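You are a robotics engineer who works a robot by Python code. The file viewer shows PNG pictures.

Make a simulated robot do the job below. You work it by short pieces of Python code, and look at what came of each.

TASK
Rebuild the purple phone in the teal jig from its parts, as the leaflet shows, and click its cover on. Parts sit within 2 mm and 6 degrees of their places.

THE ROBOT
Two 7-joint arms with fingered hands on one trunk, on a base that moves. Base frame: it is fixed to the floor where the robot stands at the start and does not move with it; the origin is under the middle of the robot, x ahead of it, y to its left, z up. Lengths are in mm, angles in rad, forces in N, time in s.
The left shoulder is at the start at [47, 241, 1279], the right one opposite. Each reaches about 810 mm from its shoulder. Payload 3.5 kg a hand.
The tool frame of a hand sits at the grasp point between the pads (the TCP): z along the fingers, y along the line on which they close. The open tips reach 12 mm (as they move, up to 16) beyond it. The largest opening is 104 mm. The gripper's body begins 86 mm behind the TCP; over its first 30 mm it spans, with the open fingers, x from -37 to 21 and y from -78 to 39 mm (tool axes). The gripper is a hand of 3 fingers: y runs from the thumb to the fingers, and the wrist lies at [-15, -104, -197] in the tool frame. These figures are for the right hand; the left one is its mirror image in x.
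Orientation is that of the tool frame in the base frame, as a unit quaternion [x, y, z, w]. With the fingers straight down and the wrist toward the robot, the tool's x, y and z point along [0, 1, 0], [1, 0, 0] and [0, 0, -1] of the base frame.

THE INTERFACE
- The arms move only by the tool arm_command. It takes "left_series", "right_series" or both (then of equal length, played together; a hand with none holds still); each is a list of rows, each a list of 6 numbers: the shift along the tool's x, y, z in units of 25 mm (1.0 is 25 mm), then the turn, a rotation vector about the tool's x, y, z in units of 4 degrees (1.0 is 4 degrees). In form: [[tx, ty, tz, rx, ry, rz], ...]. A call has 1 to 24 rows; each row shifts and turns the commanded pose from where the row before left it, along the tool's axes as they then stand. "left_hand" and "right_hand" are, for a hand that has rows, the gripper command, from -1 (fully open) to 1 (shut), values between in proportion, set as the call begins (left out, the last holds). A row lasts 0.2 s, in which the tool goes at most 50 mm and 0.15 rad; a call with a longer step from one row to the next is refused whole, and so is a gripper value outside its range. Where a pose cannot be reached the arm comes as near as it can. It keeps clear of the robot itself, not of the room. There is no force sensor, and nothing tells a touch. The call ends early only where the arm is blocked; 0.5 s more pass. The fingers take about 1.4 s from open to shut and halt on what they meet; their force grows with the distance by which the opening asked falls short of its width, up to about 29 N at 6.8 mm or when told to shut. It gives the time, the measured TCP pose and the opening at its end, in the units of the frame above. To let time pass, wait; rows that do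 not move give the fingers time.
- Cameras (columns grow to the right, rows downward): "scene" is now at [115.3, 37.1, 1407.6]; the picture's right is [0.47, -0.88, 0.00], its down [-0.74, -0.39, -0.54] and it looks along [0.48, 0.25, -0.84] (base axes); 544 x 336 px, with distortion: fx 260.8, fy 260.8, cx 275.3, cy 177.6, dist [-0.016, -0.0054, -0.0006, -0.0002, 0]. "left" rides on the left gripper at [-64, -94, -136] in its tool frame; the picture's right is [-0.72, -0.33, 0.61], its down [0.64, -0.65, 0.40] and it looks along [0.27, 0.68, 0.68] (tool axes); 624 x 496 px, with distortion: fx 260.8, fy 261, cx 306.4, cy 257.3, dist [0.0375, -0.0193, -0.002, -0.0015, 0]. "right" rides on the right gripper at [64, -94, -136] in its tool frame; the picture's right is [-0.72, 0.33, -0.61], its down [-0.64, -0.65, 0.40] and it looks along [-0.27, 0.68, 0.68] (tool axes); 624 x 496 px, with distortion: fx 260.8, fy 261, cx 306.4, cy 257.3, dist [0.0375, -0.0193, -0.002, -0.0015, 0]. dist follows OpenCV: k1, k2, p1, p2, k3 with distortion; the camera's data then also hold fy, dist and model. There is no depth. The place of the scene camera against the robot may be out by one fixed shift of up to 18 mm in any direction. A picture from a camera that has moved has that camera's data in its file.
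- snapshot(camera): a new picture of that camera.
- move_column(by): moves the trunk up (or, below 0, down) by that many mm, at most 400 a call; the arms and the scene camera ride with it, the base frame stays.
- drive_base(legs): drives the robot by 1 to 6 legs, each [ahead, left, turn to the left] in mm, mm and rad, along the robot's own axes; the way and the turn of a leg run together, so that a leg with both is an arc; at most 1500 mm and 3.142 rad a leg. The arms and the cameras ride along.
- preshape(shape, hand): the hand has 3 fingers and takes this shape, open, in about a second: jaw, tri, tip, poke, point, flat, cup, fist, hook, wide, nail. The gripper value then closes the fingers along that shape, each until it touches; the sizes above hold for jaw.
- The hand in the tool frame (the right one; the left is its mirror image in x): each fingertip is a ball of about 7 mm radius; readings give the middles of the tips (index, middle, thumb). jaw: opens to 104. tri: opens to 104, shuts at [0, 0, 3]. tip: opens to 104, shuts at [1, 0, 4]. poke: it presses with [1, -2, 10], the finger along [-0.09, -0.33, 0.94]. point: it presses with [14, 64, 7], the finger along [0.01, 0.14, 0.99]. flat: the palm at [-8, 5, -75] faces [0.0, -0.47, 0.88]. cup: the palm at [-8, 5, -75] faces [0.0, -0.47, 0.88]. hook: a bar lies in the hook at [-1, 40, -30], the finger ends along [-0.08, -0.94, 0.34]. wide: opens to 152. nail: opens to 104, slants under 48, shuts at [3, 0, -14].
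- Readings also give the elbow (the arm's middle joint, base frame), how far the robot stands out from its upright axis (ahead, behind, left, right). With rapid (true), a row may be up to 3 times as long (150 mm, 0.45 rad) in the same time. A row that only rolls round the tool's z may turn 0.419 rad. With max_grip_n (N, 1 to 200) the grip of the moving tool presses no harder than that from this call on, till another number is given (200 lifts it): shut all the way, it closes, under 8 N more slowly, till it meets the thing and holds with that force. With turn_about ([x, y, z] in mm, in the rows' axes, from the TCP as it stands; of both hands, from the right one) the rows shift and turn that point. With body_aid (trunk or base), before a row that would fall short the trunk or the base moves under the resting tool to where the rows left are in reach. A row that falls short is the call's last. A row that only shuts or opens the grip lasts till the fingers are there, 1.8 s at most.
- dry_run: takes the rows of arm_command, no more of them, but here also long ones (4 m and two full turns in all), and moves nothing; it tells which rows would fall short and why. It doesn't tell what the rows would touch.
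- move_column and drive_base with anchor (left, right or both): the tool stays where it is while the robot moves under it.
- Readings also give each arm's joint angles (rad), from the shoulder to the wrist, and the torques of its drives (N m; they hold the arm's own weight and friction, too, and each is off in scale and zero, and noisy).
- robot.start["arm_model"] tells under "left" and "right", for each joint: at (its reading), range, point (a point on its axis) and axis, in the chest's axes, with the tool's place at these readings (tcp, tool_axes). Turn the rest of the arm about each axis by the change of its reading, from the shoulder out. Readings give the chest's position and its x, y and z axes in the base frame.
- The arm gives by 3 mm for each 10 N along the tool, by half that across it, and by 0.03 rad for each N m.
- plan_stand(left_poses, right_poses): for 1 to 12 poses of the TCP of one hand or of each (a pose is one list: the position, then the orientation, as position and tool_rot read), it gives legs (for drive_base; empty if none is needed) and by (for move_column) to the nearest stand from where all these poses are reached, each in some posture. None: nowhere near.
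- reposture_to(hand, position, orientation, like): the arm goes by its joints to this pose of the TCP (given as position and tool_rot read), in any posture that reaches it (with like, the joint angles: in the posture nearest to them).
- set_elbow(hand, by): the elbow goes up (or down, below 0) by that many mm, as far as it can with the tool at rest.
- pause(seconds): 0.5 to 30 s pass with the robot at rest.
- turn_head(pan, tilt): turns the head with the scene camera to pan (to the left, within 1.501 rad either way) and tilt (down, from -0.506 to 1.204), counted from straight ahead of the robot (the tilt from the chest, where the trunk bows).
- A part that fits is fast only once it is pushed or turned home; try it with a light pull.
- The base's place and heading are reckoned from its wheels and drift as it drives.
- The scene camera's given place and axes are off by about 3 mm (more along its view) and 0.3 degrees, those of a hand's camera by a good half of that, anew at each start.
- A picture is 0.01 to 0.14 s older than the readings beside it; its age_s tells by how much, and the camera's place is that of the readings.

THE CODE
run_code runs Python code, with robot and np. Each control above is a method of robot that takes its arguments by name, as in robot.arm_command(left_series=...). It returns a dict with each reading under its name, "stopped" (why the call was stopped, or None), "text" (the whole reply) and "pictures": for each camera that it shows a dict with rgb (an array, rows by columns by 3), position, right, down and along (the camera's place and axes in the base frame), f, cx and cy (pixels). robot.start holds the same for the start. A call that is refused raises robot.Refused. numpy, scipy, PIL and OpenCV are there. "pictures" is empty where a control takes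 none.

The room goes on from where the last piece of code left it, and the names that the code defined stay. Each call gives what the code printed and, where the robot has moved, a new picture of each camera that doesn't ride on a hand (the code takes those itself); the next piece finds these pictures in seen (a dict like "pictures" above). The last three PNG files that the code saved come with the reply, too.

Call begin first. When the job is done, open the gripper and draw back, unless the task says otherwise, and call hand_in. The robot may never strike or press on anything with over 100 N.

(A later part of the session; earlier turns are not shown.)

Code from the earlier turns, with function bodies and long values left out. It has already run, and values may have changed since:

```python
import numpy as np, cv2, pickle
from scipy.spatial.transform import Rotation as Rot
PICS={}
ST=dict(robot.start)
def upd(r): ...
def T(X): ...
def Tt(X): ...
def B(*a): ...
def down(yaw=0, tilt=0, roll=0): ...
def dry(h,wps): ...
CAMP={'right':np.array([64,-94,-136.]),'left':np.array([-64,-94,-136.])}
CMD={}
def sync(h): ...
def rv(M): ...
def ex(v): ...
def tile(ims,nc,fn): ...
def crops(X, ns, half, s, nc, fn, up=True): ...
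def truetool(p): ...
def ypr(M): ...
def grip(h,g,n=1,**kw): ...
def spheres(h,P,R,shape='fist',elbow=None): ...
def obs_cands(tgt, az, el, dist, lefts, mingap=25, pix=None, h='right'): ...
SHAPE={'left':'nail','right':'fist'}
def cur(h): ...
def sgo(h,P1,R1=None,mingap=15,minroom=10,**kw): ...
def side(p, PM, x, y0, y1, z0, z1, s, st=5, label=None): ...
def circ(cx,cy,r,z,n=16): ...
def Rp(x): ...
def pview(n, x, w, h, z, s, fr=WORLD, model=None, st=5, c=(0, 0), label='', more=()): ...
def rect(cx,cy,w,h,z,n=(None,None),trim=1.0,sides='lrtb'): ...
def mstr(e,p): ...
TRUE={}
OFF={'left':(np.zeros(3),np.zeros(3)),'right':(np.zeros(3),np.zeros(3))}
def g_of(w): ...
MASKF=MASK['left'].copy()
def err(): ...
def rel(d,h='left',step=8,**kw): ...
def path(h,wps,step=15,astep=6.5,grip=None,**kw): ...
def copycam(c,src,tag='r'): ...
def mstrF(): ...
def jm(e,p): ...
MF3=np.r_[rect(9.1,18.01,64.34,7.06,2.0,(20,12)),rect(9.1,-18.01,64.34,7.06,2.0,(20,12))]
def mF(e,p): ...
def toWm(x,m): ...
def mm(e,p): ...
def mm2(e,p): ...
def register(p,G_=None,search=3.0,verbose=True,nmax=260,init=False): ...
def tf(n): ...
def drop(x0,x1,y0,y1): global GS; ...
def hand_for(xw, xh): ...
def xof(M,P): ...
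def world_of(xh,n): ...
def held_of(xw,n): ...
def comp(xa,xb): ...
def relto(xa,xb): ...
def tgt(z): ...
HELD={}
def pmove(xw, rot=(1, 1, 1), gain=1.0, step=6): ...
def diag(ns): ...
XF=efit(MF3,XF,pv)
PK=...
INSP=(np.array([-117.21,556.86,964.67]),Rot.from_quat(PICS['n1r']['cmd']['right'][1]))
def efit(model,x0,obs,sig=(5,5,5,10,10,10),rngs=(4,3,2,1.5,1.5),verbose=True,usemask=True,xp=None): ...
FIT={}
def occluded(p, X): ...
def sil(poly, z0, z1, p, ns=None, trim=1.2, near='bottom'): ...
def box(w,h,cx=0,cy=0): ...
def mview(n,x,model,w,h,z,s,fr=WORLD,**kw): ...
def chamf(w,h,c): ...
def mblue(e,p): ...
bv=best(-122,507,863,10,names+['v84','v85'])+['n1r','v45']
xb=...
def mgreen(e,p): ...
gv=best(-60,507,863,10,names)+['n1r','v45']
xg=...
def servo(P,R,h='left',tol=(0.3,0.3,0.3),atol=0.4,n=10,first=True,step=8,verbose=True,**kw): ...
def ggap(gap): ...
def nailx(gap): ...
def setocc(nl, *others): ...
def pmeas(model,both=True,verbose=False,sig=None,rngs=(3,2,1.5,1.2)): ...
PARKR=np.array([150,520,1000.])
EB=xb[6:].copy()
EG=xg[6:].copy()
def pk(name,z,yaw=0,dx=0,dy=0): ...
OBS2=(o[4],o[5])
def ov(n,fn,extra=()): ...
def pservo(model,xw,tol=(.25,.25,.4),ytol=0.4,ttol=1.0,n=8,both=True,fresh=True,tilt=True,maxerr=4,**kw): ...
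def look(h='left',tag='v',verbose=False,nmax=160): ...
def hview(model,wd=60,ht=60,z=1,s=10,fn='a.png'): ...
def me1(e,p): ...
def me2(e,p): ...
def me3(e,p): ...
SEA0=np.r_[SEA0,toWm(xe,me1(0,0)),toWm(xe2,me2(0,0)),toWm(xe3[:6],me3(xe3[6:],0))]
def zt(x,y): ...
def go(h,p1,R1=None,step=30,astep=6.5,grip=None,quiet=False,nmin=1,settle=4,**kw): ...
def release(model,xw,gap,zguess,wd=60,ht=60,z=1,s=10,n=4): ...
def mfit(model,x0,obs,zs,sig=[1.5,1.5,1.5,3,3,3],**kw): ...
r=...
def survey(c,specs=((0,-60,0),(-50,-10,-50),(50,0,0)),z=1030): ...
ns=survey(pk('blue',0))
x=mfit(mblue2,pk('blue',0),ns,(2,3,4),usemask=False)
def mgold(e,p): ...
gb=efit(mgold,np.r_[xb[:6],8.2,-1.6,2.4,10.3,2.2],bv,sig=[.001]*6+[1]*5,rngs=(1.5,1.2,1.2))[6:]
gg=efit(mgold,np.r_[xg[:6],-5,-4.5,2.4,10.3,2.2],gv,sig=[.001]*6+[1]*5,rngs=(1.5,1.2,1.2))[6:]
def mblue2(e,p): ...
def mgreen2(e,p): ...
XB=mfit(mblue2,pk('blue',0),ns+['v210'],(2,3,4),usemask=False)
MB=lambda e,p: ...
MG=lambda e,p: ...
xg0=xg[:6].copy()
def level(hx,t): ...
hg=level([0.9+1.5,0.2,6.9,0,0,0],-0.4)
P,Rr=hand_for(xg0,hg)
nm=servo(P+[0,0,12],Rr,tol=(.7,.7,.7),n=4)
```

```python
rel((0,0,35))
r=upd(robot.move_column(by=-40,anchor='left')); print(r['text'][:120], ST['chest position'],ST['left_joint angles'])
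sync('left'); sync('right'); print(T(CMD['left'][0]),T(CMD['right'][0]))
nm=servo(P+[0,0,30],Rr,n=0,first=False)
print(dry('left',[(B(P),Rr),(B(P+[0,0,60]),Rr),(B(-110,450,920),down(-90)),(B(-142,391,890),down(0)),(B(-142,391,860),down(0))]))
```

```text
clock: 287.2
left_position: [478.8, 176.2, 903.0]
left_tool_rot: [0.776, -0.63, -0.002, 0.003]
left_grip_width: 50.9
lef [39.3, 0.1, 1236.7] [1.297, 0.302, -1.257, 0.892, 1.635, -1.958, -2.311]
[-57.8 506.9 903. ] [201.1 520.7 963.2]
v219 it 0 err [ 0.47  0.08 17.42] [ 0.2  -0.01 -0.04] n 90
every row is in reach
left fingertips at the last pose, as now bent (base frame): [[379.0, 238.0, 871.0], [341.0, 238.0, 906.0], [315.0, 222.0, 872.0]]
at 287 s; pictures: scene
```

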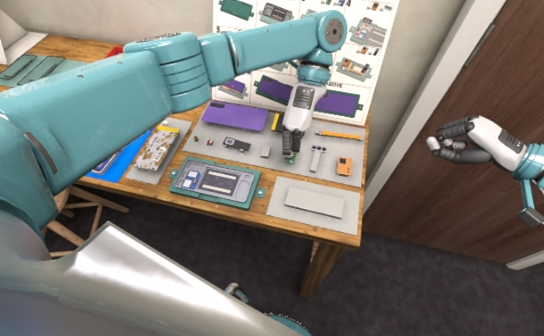

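```python
def pick(model,x0,hx,g_open,force=4,tol=(.5,.5,.25),z=1,wd=60,ht=60,s=10,pre=10,close=True):
    P,Rr=hand_for(x0,hx)
    if pre: nm=servo(P+[0,0,pre],Rr,tol=(.8,.8,.9),n=3,grip=g_open)
    nm=servo(P,Rr,tol=tol,step=4,n=8)
    setocc(nm); x=efit(model,x0,[nm],usemask=False,sig=[2,2,.01,3,.01,.01],rngs=(2.5,2,1.5,1.2))
    HELD['x']=held_of(x,nm); HELD['n']=(nm,None); print('before closing',HELD['x'],ST['left_grip_width'],ST['left_fingertips'])
    im0=mview(nm,x,model,wd,ht,z,s)
    if not close: tile([im0],1,'a.png'); return
    grip('left',1.0,1,max_grip_n=force); grip('left',None,3); print(ST['left_grip_width'],ST['left_fingertips'])
    w=pmeas(model,both=False,verbose=True,sig=[2,2,.3,5,1,1]); print(w)
    tile([im0,mview(HELD['n'][0],HELD['x'],model,wd,ht,z,s,tf(HELD['n'][0]))],2,'a.png')
pick(MG,xg0,hg,0.06)
```

```text
v221 it 1 err [-0.6   0.04  0.04] [ 0.07 -0.05 -0.06] n 72
v224 it 2 err [-0.05  0.23  0.13] [ 0.01 -0.05 -0.07] n 61
fit [-60.74 506.39 862.08 177.87  -0.    -0.  ] in 108/158 med 0.22 sd [0.09 0.12 0.01 0.37 0.01 0.01]
before closing [ 2.55  0.62  6.77 -0.25 -0.38 -0.05] 49.3 [[-0.7, 30.9, -13.0], [9.0, -3.4, -46.9], [-0.9, -31.8, -14.2]]
40.9 [[-0.8, 27.0, -14.1], [9.5, -3.1, -55.7], [-0.5, -27.6, -14.8]]
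fit [ 2.55  0.44  6.74  0.22 -0.52 -0.35] in 106/137 med 0.24 sd [0.18 0.27 0.29 0.53 0.65 0.73]
[-60.77 506.55 862.26 178.35  -0.12  -0.3 ]
at 296 s; pictures: scene, a.png
```

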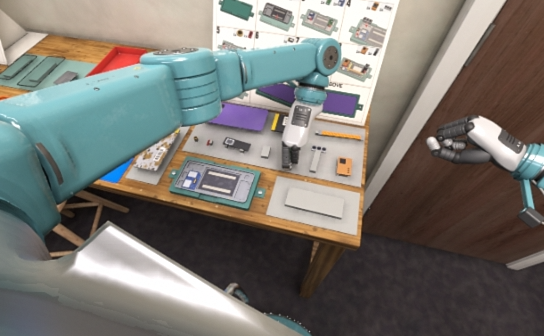

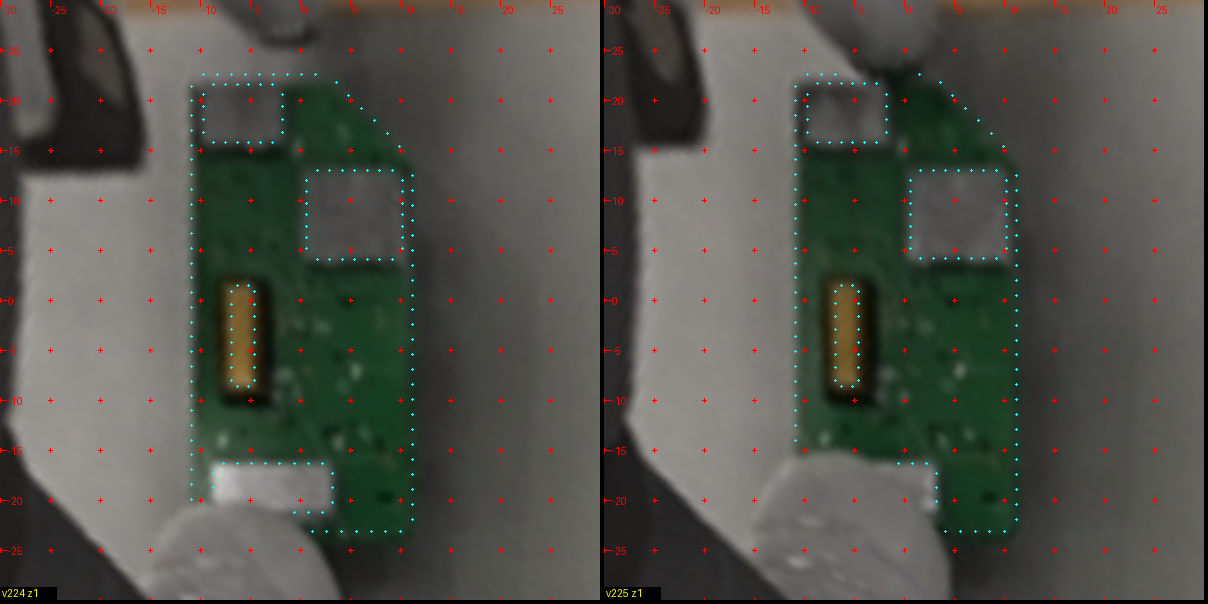

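```python
gv2=gv+['v218','v219','v221','v224']
for n in gv2[-4:]: setocc(n); PICS[n]['mask']=np.ones((496,624),np.uint8)
def mgreen3(e,p):
    return np.r_[sil(chamf(e[0],e[1],e[2]),0,e[16],p,[14,24,6,9,30]),rect(e[3],e[4],e[5],e[6],e[11],(7,7)),rect(e[7],e[8],e[9],e[10],e[11],(6,4)),rect(e[12],e[13],e[14],e[15],e[11],(8,3)),mgold(e[17:22],p)]
xg3=efit(mgreen3,np.r_[xg[:6],EG,1.0,gg],gv2,sig=[2,2,.5,3,1,1]+[1]*22,rngs=(2,1.5,1.2,1.2))
tile([mview(n,xg3,mgreen3,34,56,1,10) for n in gv[:1]+['v45','v218','v224']],4,'a.png')
```

```text
fit [-60.5  506.73 862.34 178.17  -0.05  -0.48  21.92  45.45   8.09   6.09   7.57   9.42   8.8   -4.92  17.58   7.79   5.78   2.2   -1.95 -19.4   11.82
   4.8    0.27  -4.94  -4.39   2.33   9.98   2.15] in 2070/2454 med 0.15 sd [0.03 0.06 0.15 0.12 0.15 0.29]
at 296 s; pictures: a.png
```

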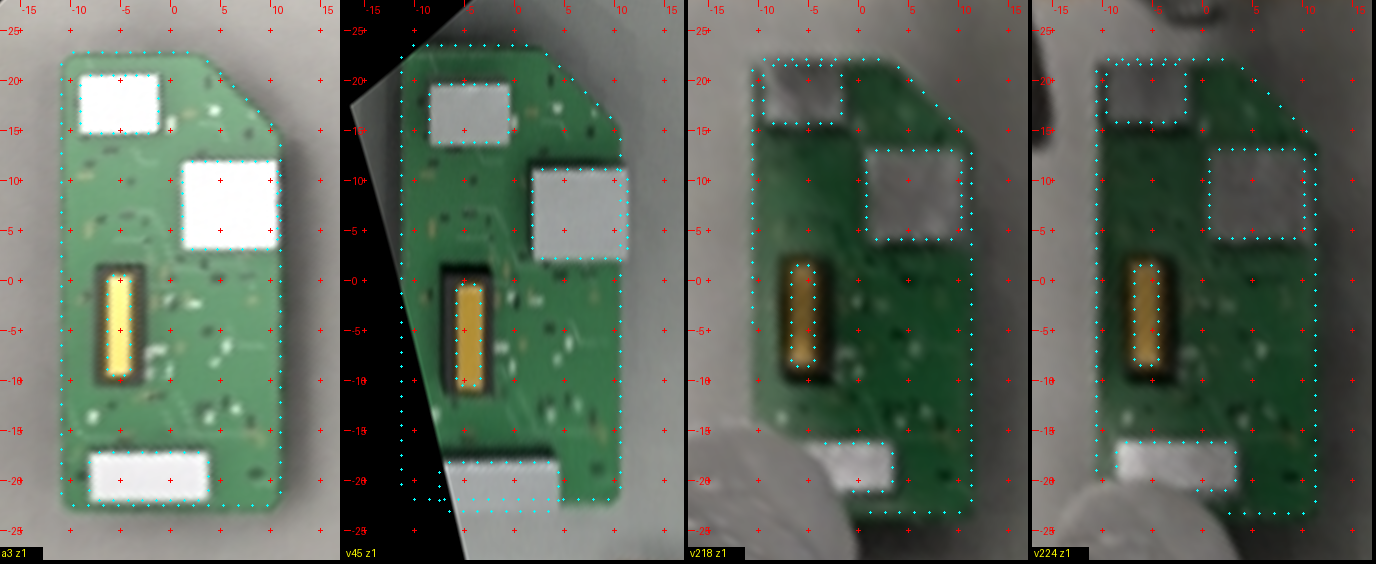

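```python
EG3=xg3[6:].copy()
def MG(e,p):
    m=mgreen3(EG3,p).copy(); m[:,2]+=0.34; return m
def mgreen2(e,p):
    e=EG3; m=np.r_[rect(e[3],e[4],e[5],e[6],e[11]),rect(e[7],e[8],e[9],e[10],e[11]),rect(e[12],e[13],e[14],e[15],e[11]),mgold(e[17:22],p)]; m[:,2]+=0.34; return m
rel((0,0,6),step=2)
w=pmeas(MG,both=False,verbose=True,sig=[2,2,2,5,5,5]); print(w,ST['left_grip_width'])
if w[2]>866:
    rel((0,0,40),step=8)
    sgo('left',(-110,450,915),down(-90),step=15,astep=5)
    sgo('left',(-142,391,895),down(0),step=15,astep=5)
    r=upd(robot.move_column(by=40,anchor='left')); sync('left'); sync('right'); print(T(CMD['left'][0]),T(CMD['right'][0]),ST['left_joint angles'])
    w=pmeas(MG,both=False,verbose=True,sig=[2,2,2,5,5,5],rngs=(4,3,2,1.5,1.2)); print(w,ST['left_grip_width'])
hview(MG)
P,Rr=hand_for(pk('green',8.5),HELD['x']); Ls=spheres('left',B(P),Rr,'nail',np.array(ST['left_elbow']))
for az,el,dist in[(0,20,160),(0,25,180),(0,30,180),(-15,25,170),(-15,30,200),(0,25,200),(10,30,200)]:
    o=obs_cands((-142,391,867),az,el,dist,[Ls,cur('left')],mingap=25); print(az,el,dist,len(o))
    for c in o[:3]: print('   ',c[:5],c[6],ypr(c[5].as_matrix()))
```

```text
fit [ 2.29  0.22  6.32  0.58 -0.91  1.44] in 117/142 med 0.16 sd [0.58 0.85 1.1  0.54 0.79 1.1 ]
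[-60.54 506.87 868.04 178.74  -0.53   1.48] 40.9
left at [-109.6  450.9  914.3] err [ 0.4  0.9 -0.7] rot err [-0.11  0.01 -0.26] w 40.9
left at [-141.6  391.4  893.5] err [ 0.4  0.4 -1.5] rot err [-0.1   0.5   0.02] w 40.9
[-141.4  391.5  893.1] [ 200.9  519.6 1001.2] [0.524, 0.998, -1.157, 2.393, 0.127, -1.532, 1.515]
fit [ 2.74 -0.52  6.76  1.22 -1.55  4.83] in 125/144 med 0.14 sd [0.51 0.78 1.02 0.43 0.8  1.15]
[-138.37  391.13  899.31    1.19   -1.48    4.8 ] 40.9
0 20 160 0
0 25 180 1
    (31, 36, 20, (110, 110), array([-88.16, 522.49, 900.11])) [ 1.21 -0.05 -1.85  1.02 -2.78 -0.11 -2.64] [ 74.63 -28.99 -22.35]
0 30 180 1
    (34, 33, 24, (110, 110), array([-88.2 , 522.68, 899.4 ])) [ 1.31 -0.1  -1.97  1.04 -2.78 -0.03 -2.49] [ 74.26 -23.44 -21.55]
-15 25 170 0
-15 30 200 3
    (13, 35, 26, (100, 250), array([-68.11, 481.02, 902.42])) [ 1.02  0.14 -1.61  1.28 -2.75  0.03 -2.41] [ 51.61 -35.13   7.69]
    (33, 32, 17, (120, 380), array([-85.03, 471.68, 910.83])) [ 0.91  0.1  -1.58  1.11 -2.52 -0.31 -2.22] [ 36.64 -39.94  41.  ]
    (45, 37, 15, (200, 110), array([-44.11, 487.47, 887.66])) [ 1.38  0.01 -1.99  1.38 -2.77  0.4  -2.47] [ 69.46 -11.13 -24.18]
0 25 200 1
    (31, 48, 29, (110, 110), array([-70.04, 522.49, 908.57])) [ 1.24  0.01 -1.85  1.1  -2.78 -0.1  -2.63] [ 74.63 -28.99 -22.35]
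10 30 200 1
    (37, 38, 36, (110, 110), array([-96.64, 532.62, 912.6 ])) [ 1.39 -0.21 -2.15  0.81 -2.78 -0.37 -2.37] [ 85.28 -23.78 -22.93]
at 310 s; pictures: scene, a.png
```

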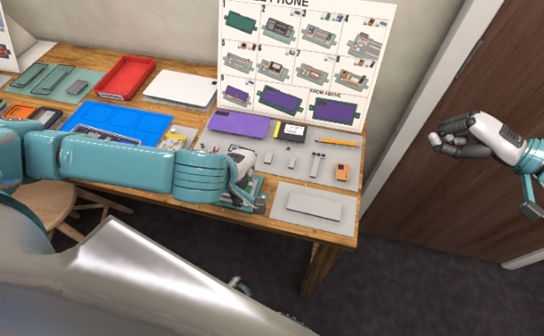

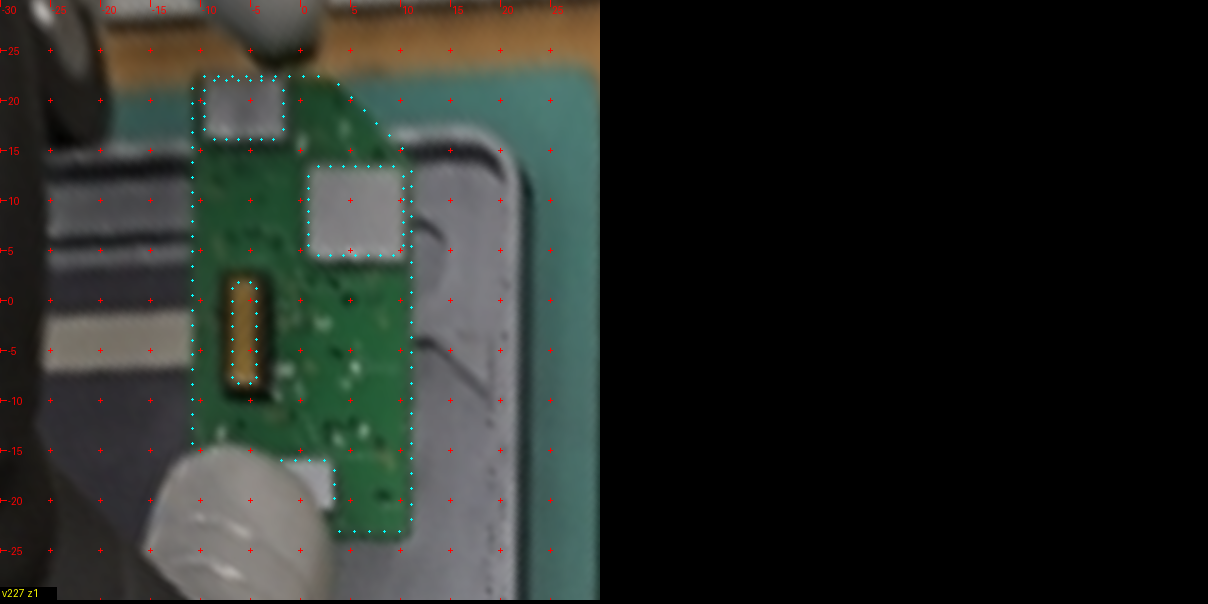

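```python
o=obs_cands((-142,391,867),0,25,200,[Ls,cur('left')],mingap=25)[0]; OBS3=(o[4],o[5])
sgo('right',(20,520,970),o[5]); sgo('right',*OBS3,step=20)
w=pmeas(MG,verbose=True,rngs=(4,3,2,1.5,1.2))
w=pservo(MG,pk('green',12.5),tol=(.5,.5,.6),ytol=0.5,ttol=1.2,n=4,fresh=False)
nl,nr=HELD['n']
hview(MG); tile([side(PICS[nr],truetool(PICS[nl]),-2,-50,50,-22,12,13,st=5)],1,'b.png')
```

```text
right at [ 20.4 523.1 969.7] err [ 0.4  3.1 -0.3] rot err [-0.24 -0.28 -0.05] w 0.0
right at [-69.4 523.2 908.6] err [0.7 0.7 0. ] rot err [-0.24 -0.28 -0.05] w 0.0
fit [ 2.26  0.4   5.9   0.85 -0.89  5.82] in 221/303 med 0.18 sd [0.09 0.05 0.07 0.34 0.32 0.39]
v228 err [ 3.31  1.08 28.34] rot [-0.85  5.79  0.69] held [ 2.26  0.4   5.9   0.85 -0.89  5.82] q 221/303
v230 err [0.3  0.02 3.21] rot [0.15 2.51 0.4 ] held [ 2.13  0.37  5.61  1.07 -0.67  7.43] q 243/304
v232 err [-0.51 -0.44  0.46] rot [-0.33 -0.07  0.16] held [ 2.26  0.38  5.78  0.88 -0.8   6.68] q 221/306
v234 err [ 0.48 -0.18  0.49] rot [-0.45  0.41  0.1 ] held [ 2.17  0.39  5.79  0.84 -0.93  7.17] q 222/306
at 318 s; pictures: scene, a.png, b.png
```

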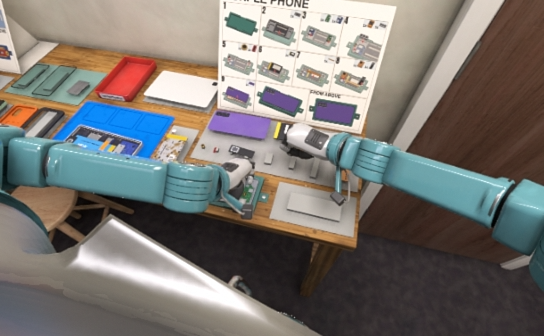

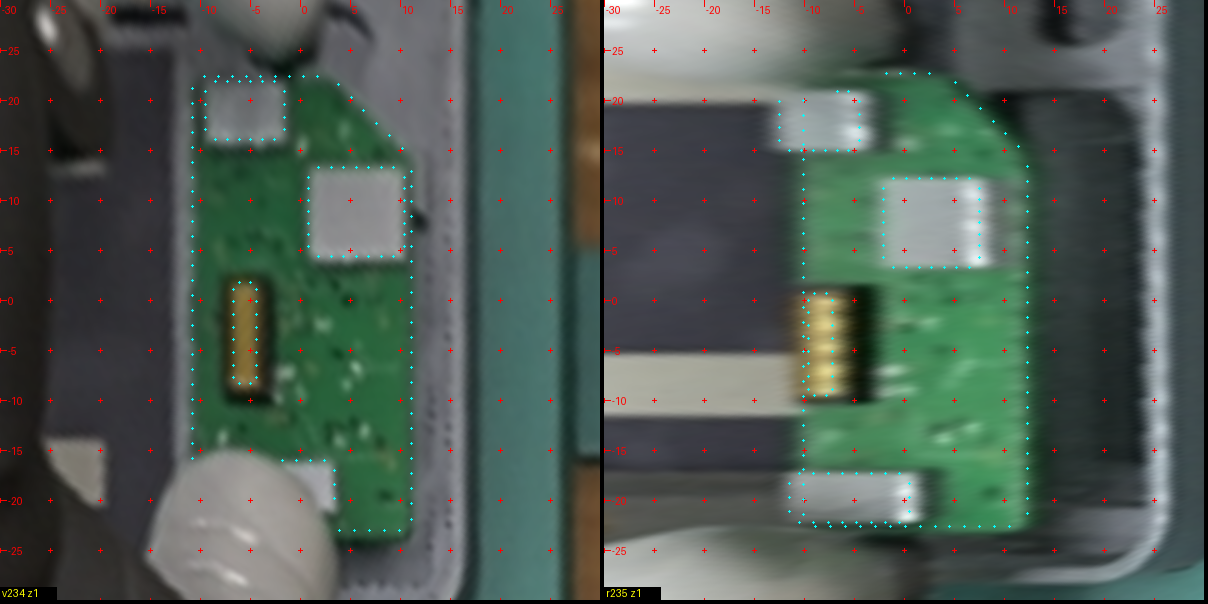

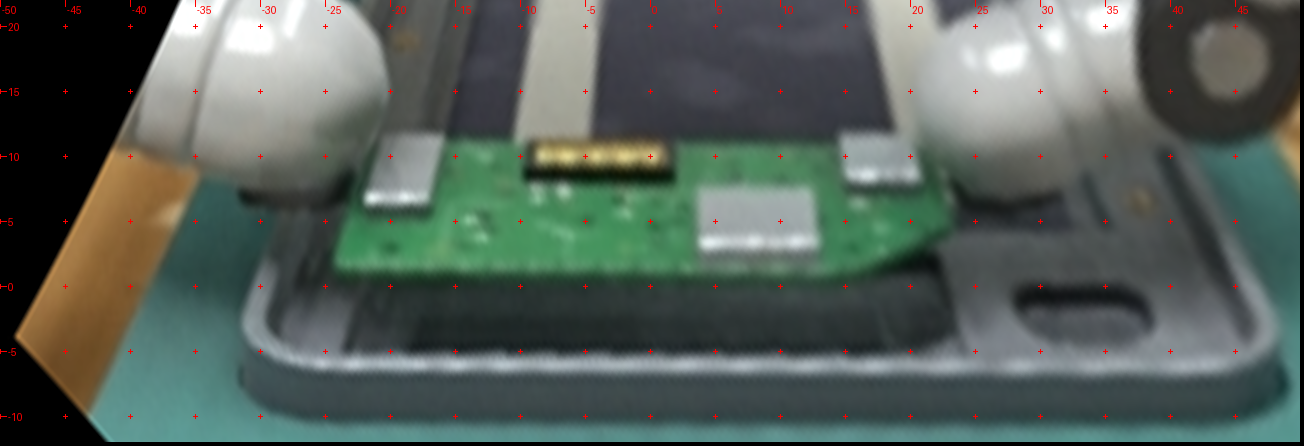

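```python
xr=xg3[:6].copy(); xr[2]-=0.34
ims=[pview(n,xr,28,8,0.8,24,c=(0,cy),st=1) for cy in(22,-22) for n in('a3','a4')]
ims+=[pview(n,xr,28,8,0.8,24,c=(0,0),st=1) for n in('a3','a4')]
ims+=[pview(n,XB,28,8,0.8,24,c=(0,cy),st=1) for cy in(22,-22) for n in('v213',)]
ims+=[pview(n,xb[:6],28,8,0.8,24,c=(0,cy),st=1) for cy in(22,-22) for n in('a2',)]
tile(ims,2,'a.png'); print(T(PICS['a3']['position'])-xr[:3],T(PICS['a4']['position'])-xr[:3])
```

```text
[-18.3  -24.23 194.6 ] [ 50.8  -23.83 192.8 ]
at 318 s; pictures: a.png
```

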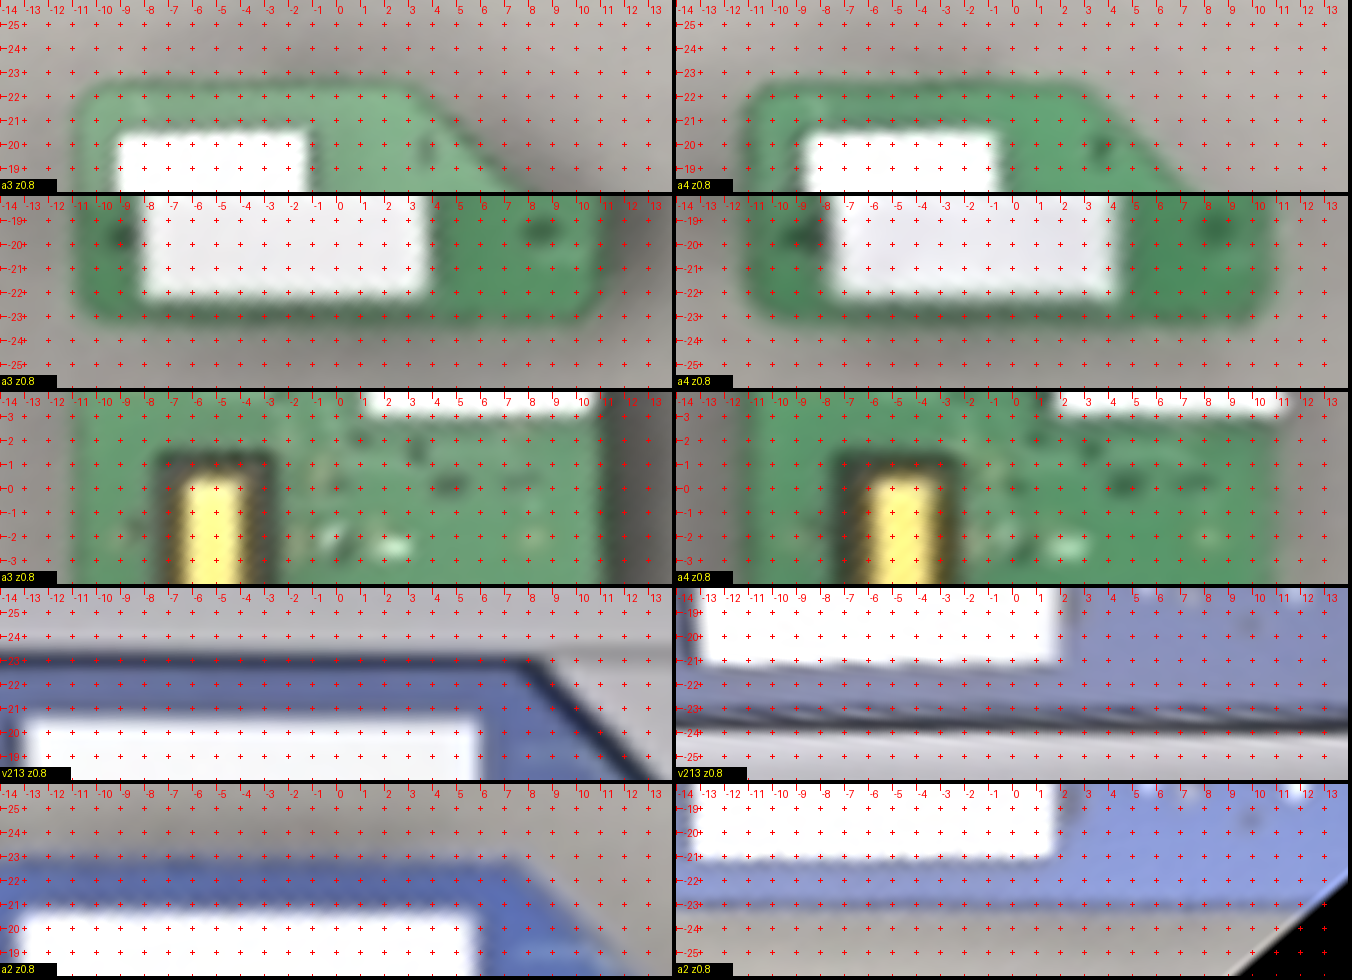

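```python
libL=r'''
RNG=np.random.default_rng(1)
def pservo(model,xw,tol=(.25,.25,.4),ytol=0.4,ttol=1.0,n=8,both=True,fresh=True,tilt=True,maxerr=4,**kw):
    dprev=np.zeros(3); HELD['ok']=False
    for i in range(n+1):
        if fresh or i: pmeas(model,both,**kw)
        w=HELD['w']; e=w[:3]-xw[:3]; v=np.degrees(rv(Rp(w)@Rp(xw).T))
        print(HELD['n'][0],'err',e,'rot',v,'held',HELD['x'],'q %d/%d'%FIT['q'],'offz %.1f'%OFF['left'][0][2])
        bt=tilt and np.abs(v[:2]).max()>ttol
        if FIT['q'][0]<0.55*FIT['q'][1]: print('poor fit'); break
        if (np.abs(e)<tol).all() and abs(v[2])<ytol and not bt: HELD['ok']=True; break
        if i==n: break
        if i and np.abs(e).max()>maxerr: print('large error'); break
        d=-e*np.where(np.abs(e)>1.2,0.9,0.55)
        r=-v*np.array([0.85*bt,0.85*bt,0.7*(abs(v[2])>ytol*0.6)])
        if np.abs(e).max()<1.2:
            dn=np.r_[RNG.uniform(-.25,.25,2),0]; r=r+dn-dprev; dprev=dn
        dR=Rot.from_rotvec(B(np.radians(r))); c=B(w[:3]); Pt=TRUE['left'][0]; Pn=c+B(d)+dR.apply(Pt-c)
        go('left',Tt(CMD['left'][0]+Pn-Pt),dR*CMD['left'][1],quiet=True,step=5,settle=2)
    return HELD['w']
def mfit(model,x0,obs,zs,sig=[1.5,1.5,1.5,3,3,3],**kw):
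    b=None
    for z in zs:
        x=x0.copy(); x[2]+=z
        x=efit(model,x,obs,sig=sig,rngs=(2.5,2,1.5,1.2),verbose=False,**kw); q=FIT['q']
        if b is None or q[0]>b[0][0]: b=(q,x,FIT['sd'])
    print('in %d/%d'%b[0]); FIT['q']=b[0]; FIT['sd']=b[2]; return b[1]
def release(model,xw,g,zs=(2,3,4,5),wd=60,ht=60,z=1,s=10,n=4):
    grip('left',g,n); print('w',ST['left_grip_width'])
    nl=look(); nr=look('right',tag='r'); setocc(nl,nr); HELD['n']=(nl,nr)
    x=mfit(model,xw,[nl,nr],zs,usemask=False); print('rel',relto(xw,x))
    tile([mview(n,x,model,wd,ht,z,s) for n in(nl,nr)],2,'a.png'); return x
'''
open('libL.py','w').write(libL); exec(libL)
def MG(e,p):
    poly=[(x-0.1,y-0.4) for x,y in chamf(22,46,8.2)]
    return np.r_[sil(poly,0.2,0.7,p,[14,24,6,9,30]),mgreen2(e,p)]
PK['green']=(66.1+0.1,-7.8+0.4)
w=pservo(MG,pk('green',9.0),tol=(.5,.5,.4),ytol=0.4,ttol=1.2,n=4)
nl,nr=HELD['n']
hview(MG); tile([side(PICS[nr],truetool(PICS[nl]),-2,-50,50,-22,12,13,st=5)],1,'b.png')
```

```text
v236 err [ 0.41 -0.57  4.01] rot [-0.58 -0.18  0.11] held [ 2.21  0.4   5.79  0.86 -1.06  6.58] q 242/313 offz 0.7
v238 err [ 0.18  0.4  -0.11] rot [-0.49 -0.44  0.09] held [ 2.24  0.39  5.79  0.82 -0.96  6.3 ] q 239/310 offz 0.2
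at 319 s; pictures: scene, a.png, b.png
```

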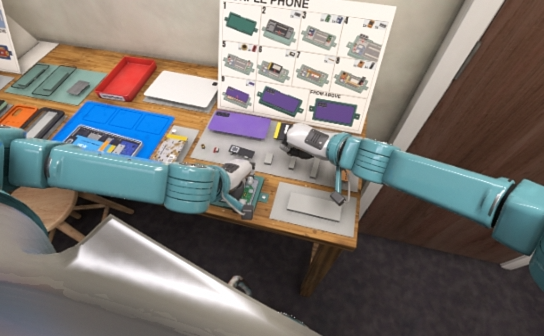

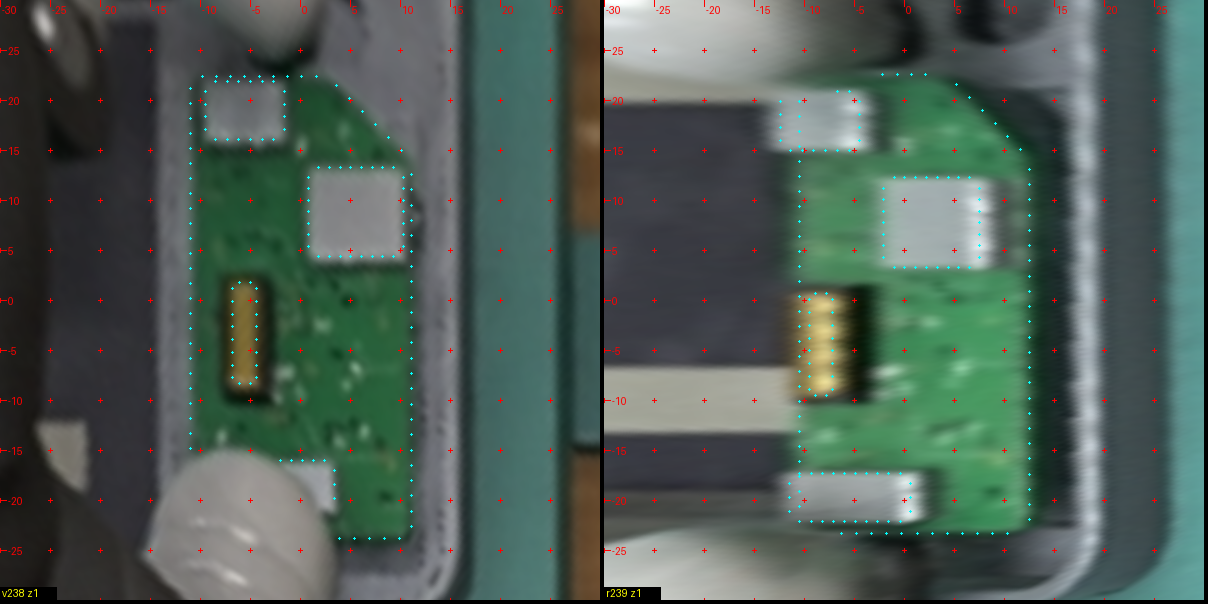

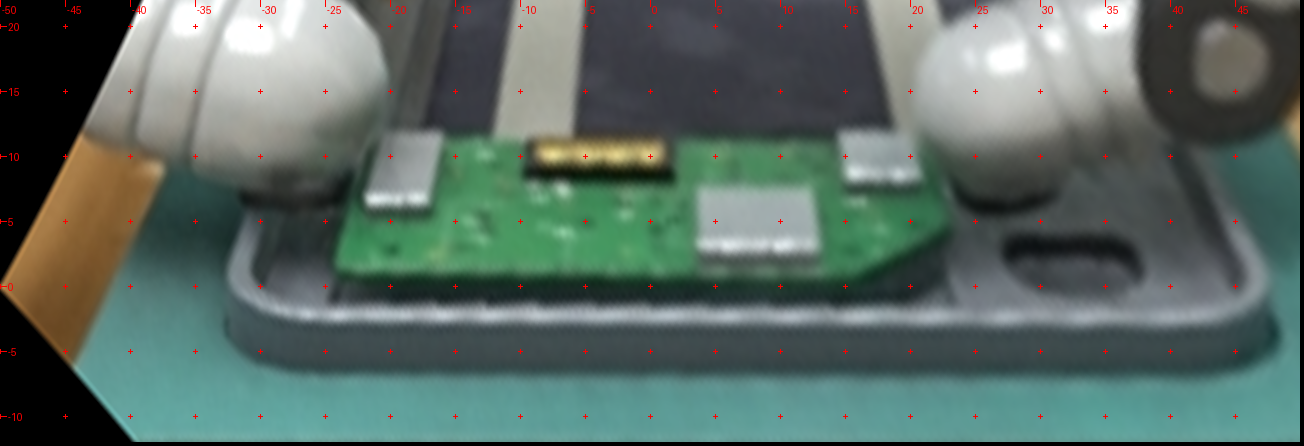

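```python
t=pk('green',8.2); t[4]=-1.0
w=pservo(MG,t,tol=(.2,.18,.45),ytol=0.35,ttol=1.2,n=14,fresh=False)
if HELD['ok']: x=release(mgreen2,pk('green',0),0.08)
```

```text
v238 err [0.18 0.4  0.69] rot [ 0.51 -0.44  0.09] held [ 2.24  0.39  5.79  0.82 -0.96  6.3 ] q 239/310 offz 0.2
v240 err [-0.74  0.15  0.7 ] rot [ 0.45 -0.55  0.26] held [ 2.3   0.4   5.79  1.   -1.01  6.19] q 249/313 offz 0.6
v242 err [ 0.03 -0.32  0.1 ] rot [ 0.38 -0.46 -0.39] held [ 2.28  0.39  5.78  0.87 -1.09  6.29] q 252/311 offz 0.4
v244 err [-1.01 -0.41  0.26] rot [ 0.57 -0.49  0.31] held [ 2.3   0.4   5.8   1.04 -0.88  6.24] q 255/313 offz 0.6
v246 err [-0.05 -0.13  0.16] rot [ 0.4  -0.79  0.17] held [ 2.28  0.39  5.75  0.92 -1.07  5.97] q 244/309 offz 0.7
w 47.7
in 162/180
rel [-0.2  -0.28  2.32  0.    0.25 -1.4 ]
at 324 s; pictures: scene, a.png
```

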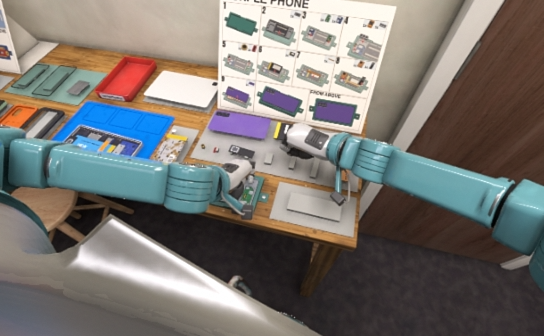

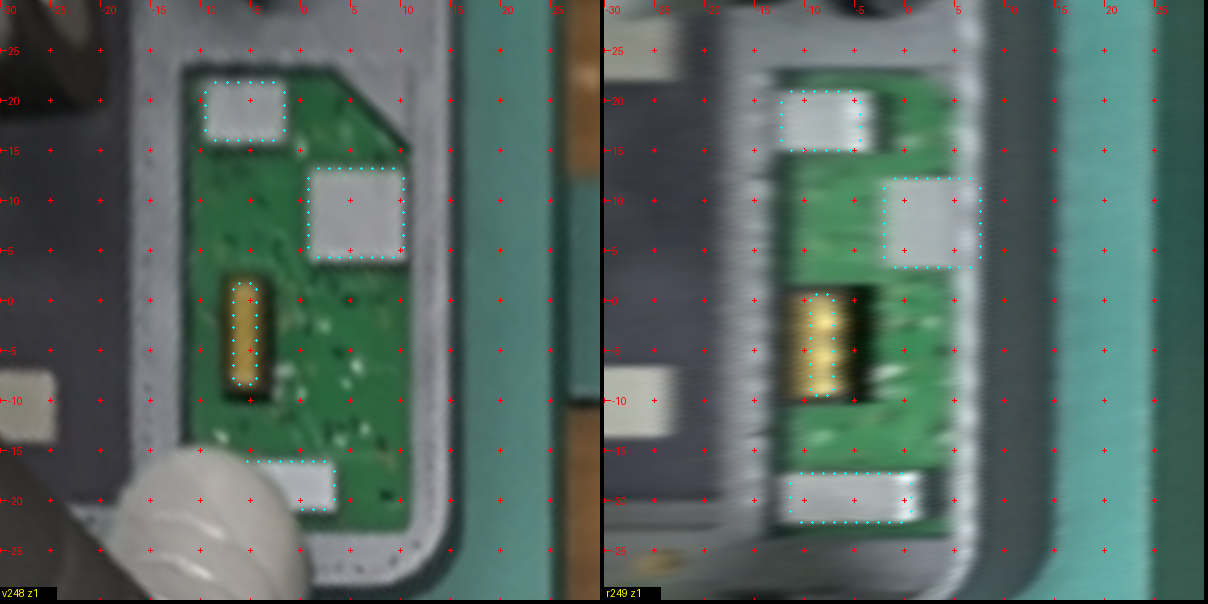

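```python
rel((0,0,8),step=3); rel((0,0,30),step=10)
sgo('right',(20,520,970),OBS3[1]); sgo('right',PARKR+[50,0,0],INSP[1])
r=upd(robot.preshape(shape='fist',hand='left')); SHAPE['left']='fist'
def survey(c,specs=((0,-60,0),(-50,-10,-50),(45,20,0)),z=1025):
    ns=[]
    for dx,dy,yaw in specs:
        Rr=down(yaw); P=Tt(B(c[0]+dx,c[1]+dy,z)-Rr.apply(CAMP['left']))
        sgo('left',P,Rr,quiet=True,settle=0); n=look(); ns.append(n)
        if SHAPE['left']=='fist': PICS[n]['mask']=MASKF
    return ns
ns=survey(pk('green',0))
XG=mfit(mgreen2,pk('green',0),ns,(2,3)); print(relto(pk('green',0),XG),FIT['sd'])
x_=efit(MF3,XF,ns); print(relto(XF,x_))
tile([mview(n,XG,mgreen2,44,56,1,10) for n in ns],3,'a.png')
cv=survey((-35,555),((-30,-55,0),(40,-55,0),(90,-60,0),(-40,-15,-70),(-90,-30,-70)),z=1020)
crops((-72,555,854),cv+['v224'],(14,12),16,3,'b.png')
crops((2,555,854),cv+['v224'],(25,18),9,3,'c.png')
```

```text
right at [ 19.3 521.1 970.5] err [-0.7  1.1  0.5] rot err [-0.24 -0.28 -0.05] w 0.0
right at [ 199.2  519.7 1001.3] err [-0.8 -0.3  1.3] rot err [-0.29 -0.09  0.02] w 0.0
in 214/227
[-0.2  -0.26  2.08 -0.1   0.36 -0.38] [0.08 0.05 0.16 0.2  0.56 1.25]
fit [-208.64  398.54  857.81    0.14    0.1     0.13] in 264/264 med 0.06 sd [0.06 0.05 0.15 0.09 0.36 0.27]
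[-0.22  0.01 -0.11  0.02  0.1   0.13]
at 344 s; pictures: scene, a.png, b.png, c.png
```

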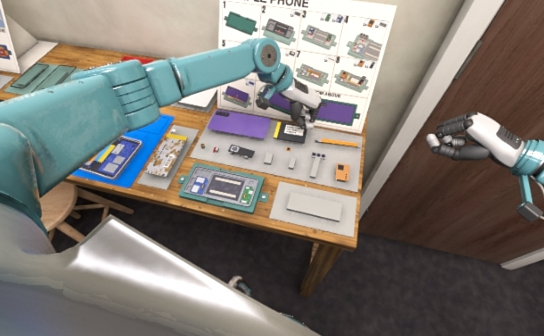

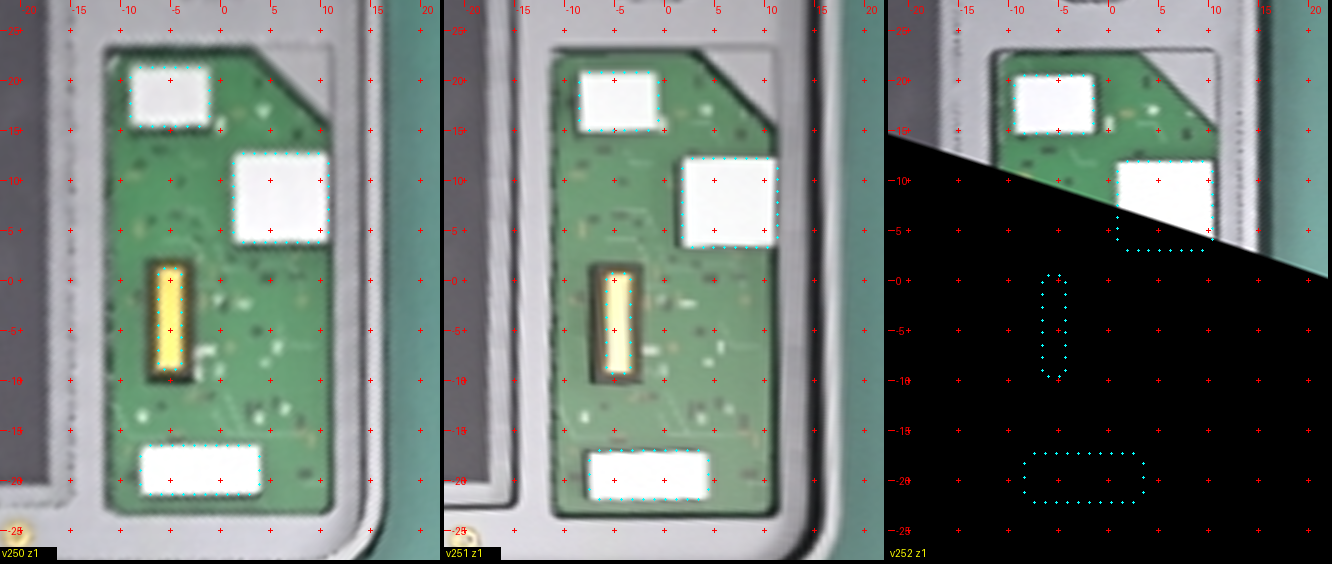

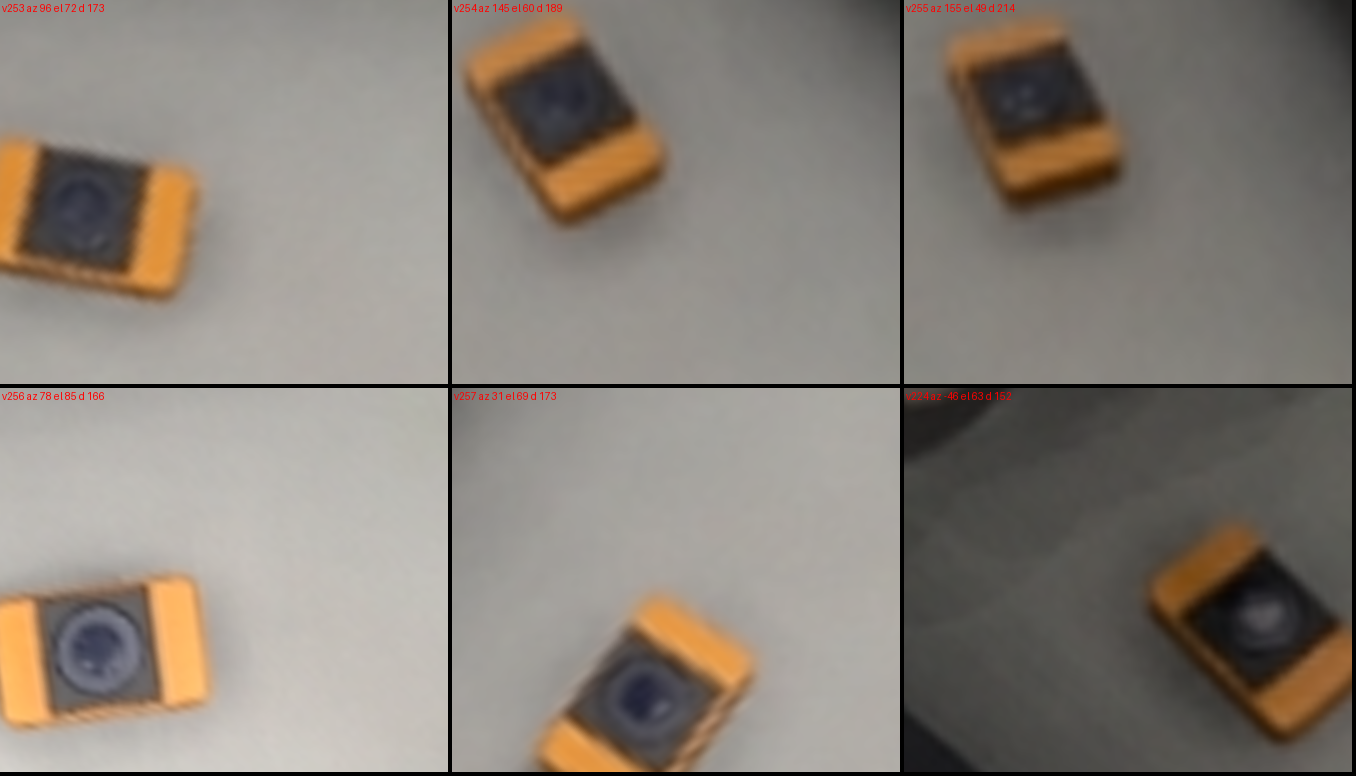

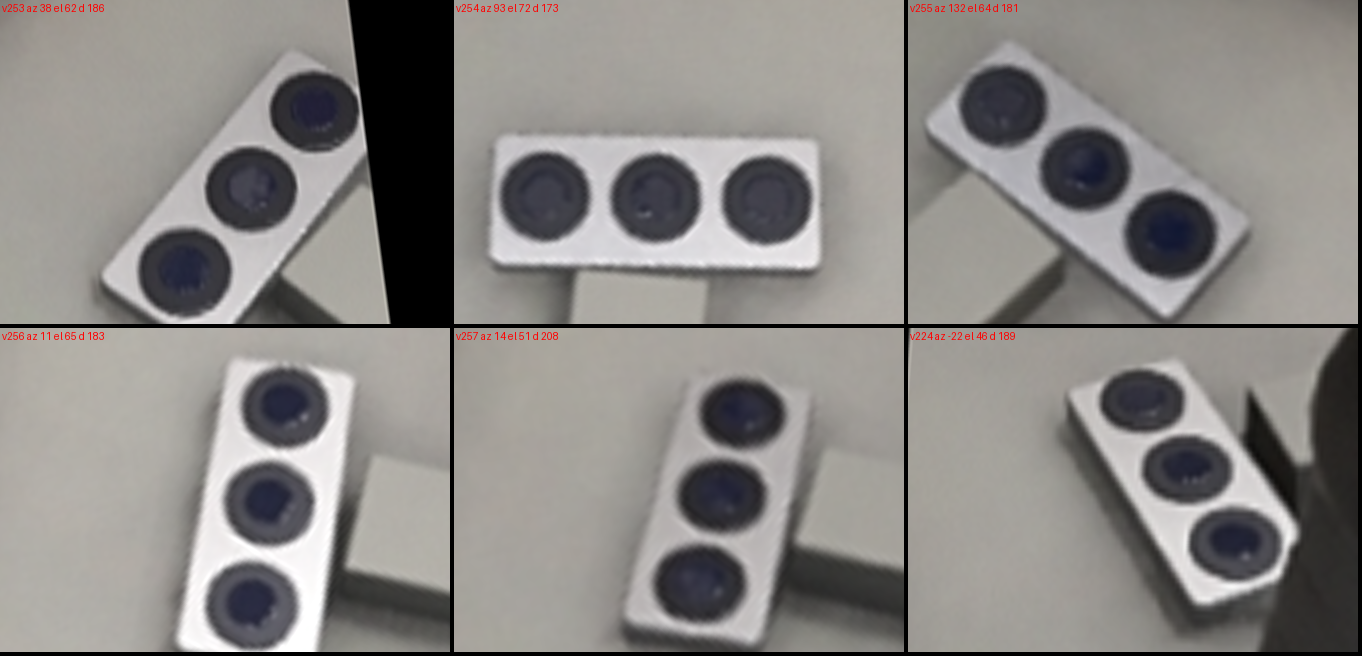

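```python
XF[0]=-208.61; XF[1]=398.55; XF[3]=0.14
SEF=toWm(XF,np.r_[MF3,rect(9.1,0,80.4,56,1.95,(25,20))]); SEA=np.r_[SEA0,SEF]
def mc3(e,p): return np.r_[rect(0,0,e[0],e[1],e[2],(24,10),trim=1.5),circ(-e[3],e[6],e[4],e[5]),circ(0,e[6],e[4],e[5]),circ(e[3],e[6],e[4],e[5])]
v3=cv+['a3','a4','a5','b2','a19','v218','v221']
x3=efit(mc3,[1.8,557,852.5,2,0,0,36,15,3.3,12,4.9,4.3,0],v3,sig=[3,3,.01,3,.3,.3]+[1]*6+[.01],rngs=(5,4,3,2,1.5,1.2))
def mc1(e,p): return np.r_[sil(box(e[0],e[1]),0,e[2],p,[8,5,8,5],trim=1.5),rect(0,0,e[3],e[4],e[5],(5,5),sides='lr')]
v1=cv+['a3','a2','v218','v221','v224','n1r','v45']
x1=efit(mc1,[-80.3,554,852.5,-4,0,0,13.2,8,2.6,7,7,3.1],v1,sig=[3,3,.01,4,.3,.3]+[1]*6,rngs=(5,4,3,2,1.5,1.2))
tile([mview(n,x3,mc3,44,22,x3[8],14,st=2) for n in(v3[1],v3[3],v3[2],v3[-1])],2,'a.png')
tile([mview(n,x1,mc1,20,14,x1[8],22,st=2) for n in(v1[0],v1[3],v1[2],v1[4],v1[-1],v1[-3])],3,'b.png')
```

```text
fit [  0.29 556.84 852.5    0.02  -0.01   0.    34.39  17.04   3.35  11.82   3.11   5.88   0.  ] in 293/629 med 0.54 sd [0.1  0.16 0.01 0.43 0.3  0.28]
fit [-80.44 552.15 852.5   -4.53  -0.     0.01  12.7    7.71   3.07   7.24   7.     3.41] in 359/396 med 0.11 sd [0.04 0.04 0.01 0.63 0.3  0.29]
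at 344 s; pictures: a.png, b.png
```

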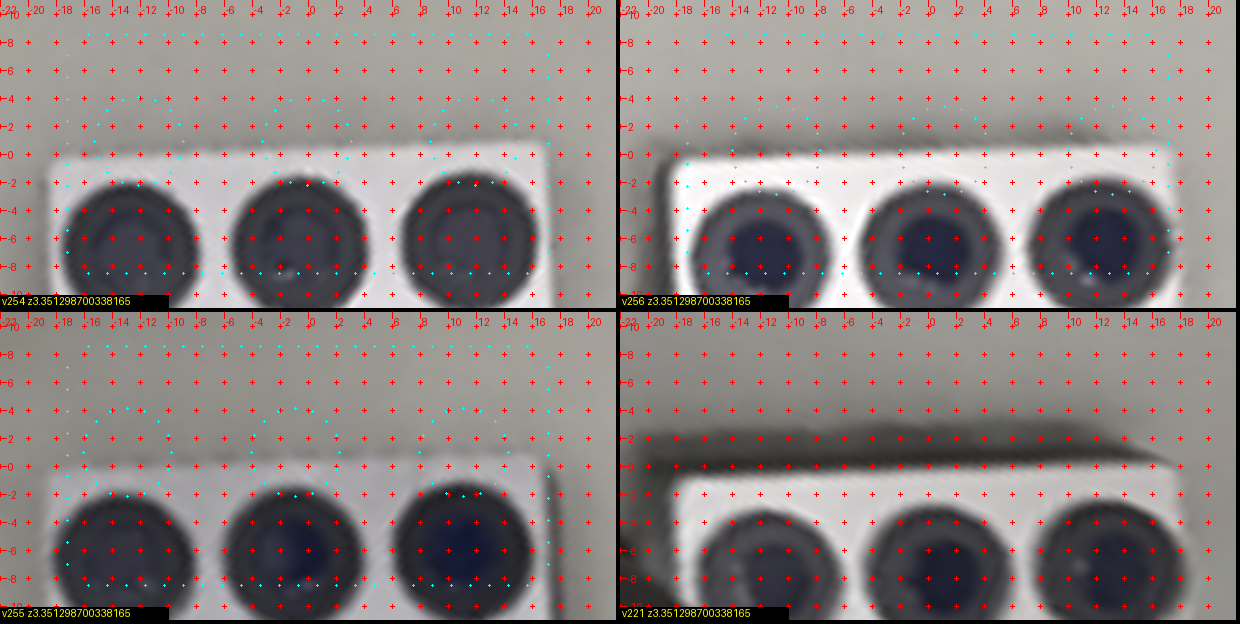

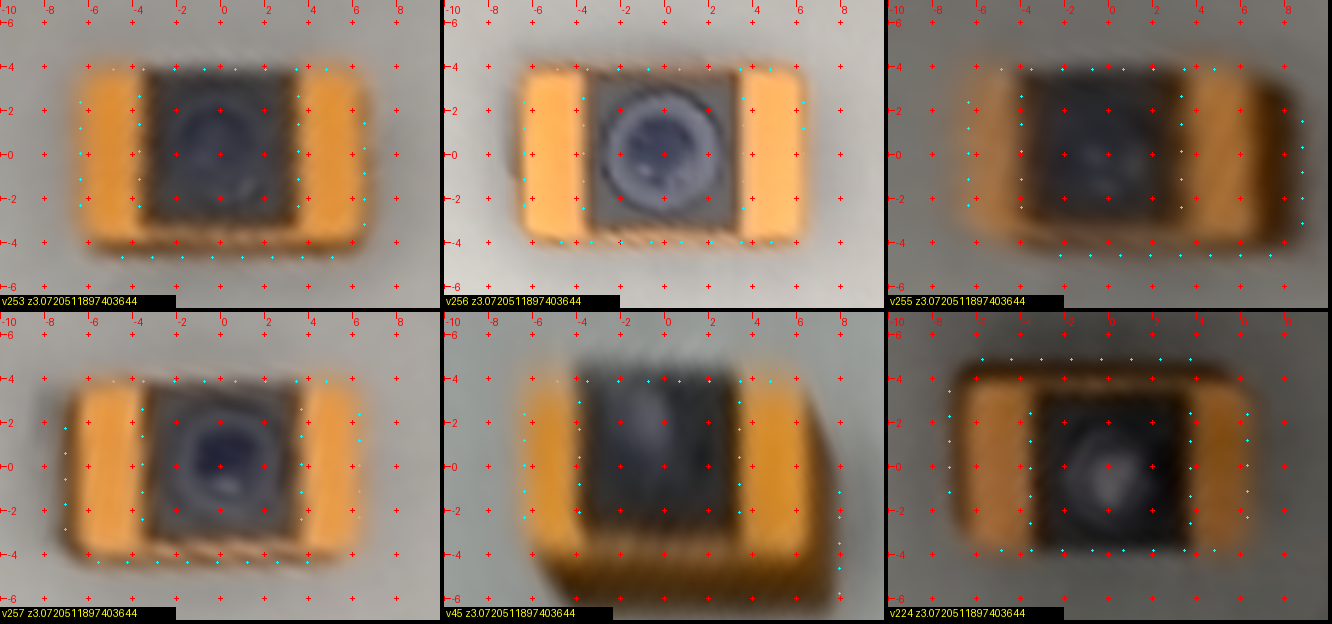

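```python
x3=efit(mc3,[-0.3,549.7,852.5,1.8,0,0,35.6,15,3.3,12,4.9,4.3,0],v3,sig=[3,3,.01,3,.3,.3]+[1]*6+[.01],rngs=(3,2,1.5,1.2))
tile([mview(n,x3,mc3,44,26,round(x3[8],1),14,st=2) for n in(v3[1],v3[3],v3[2],v3[-1])],2,'a.png')
tile([pview(n,np.array([0,540,862,0,0,0.]),44,30,0,12,st=2) for n in('v254','v256')],2,'b.png')
```

```text
fit [ -0.24 549.62 852.5    1.93   0.02  -0.07  35.51  14.55   3.92  12.     4.97   4.91   0.  ] in 1207/1254 med 0.12 sd [0.03 0.03 0.01 0.13 0.28 0.21]
at 344 s; pictures: a.png, b.png
```

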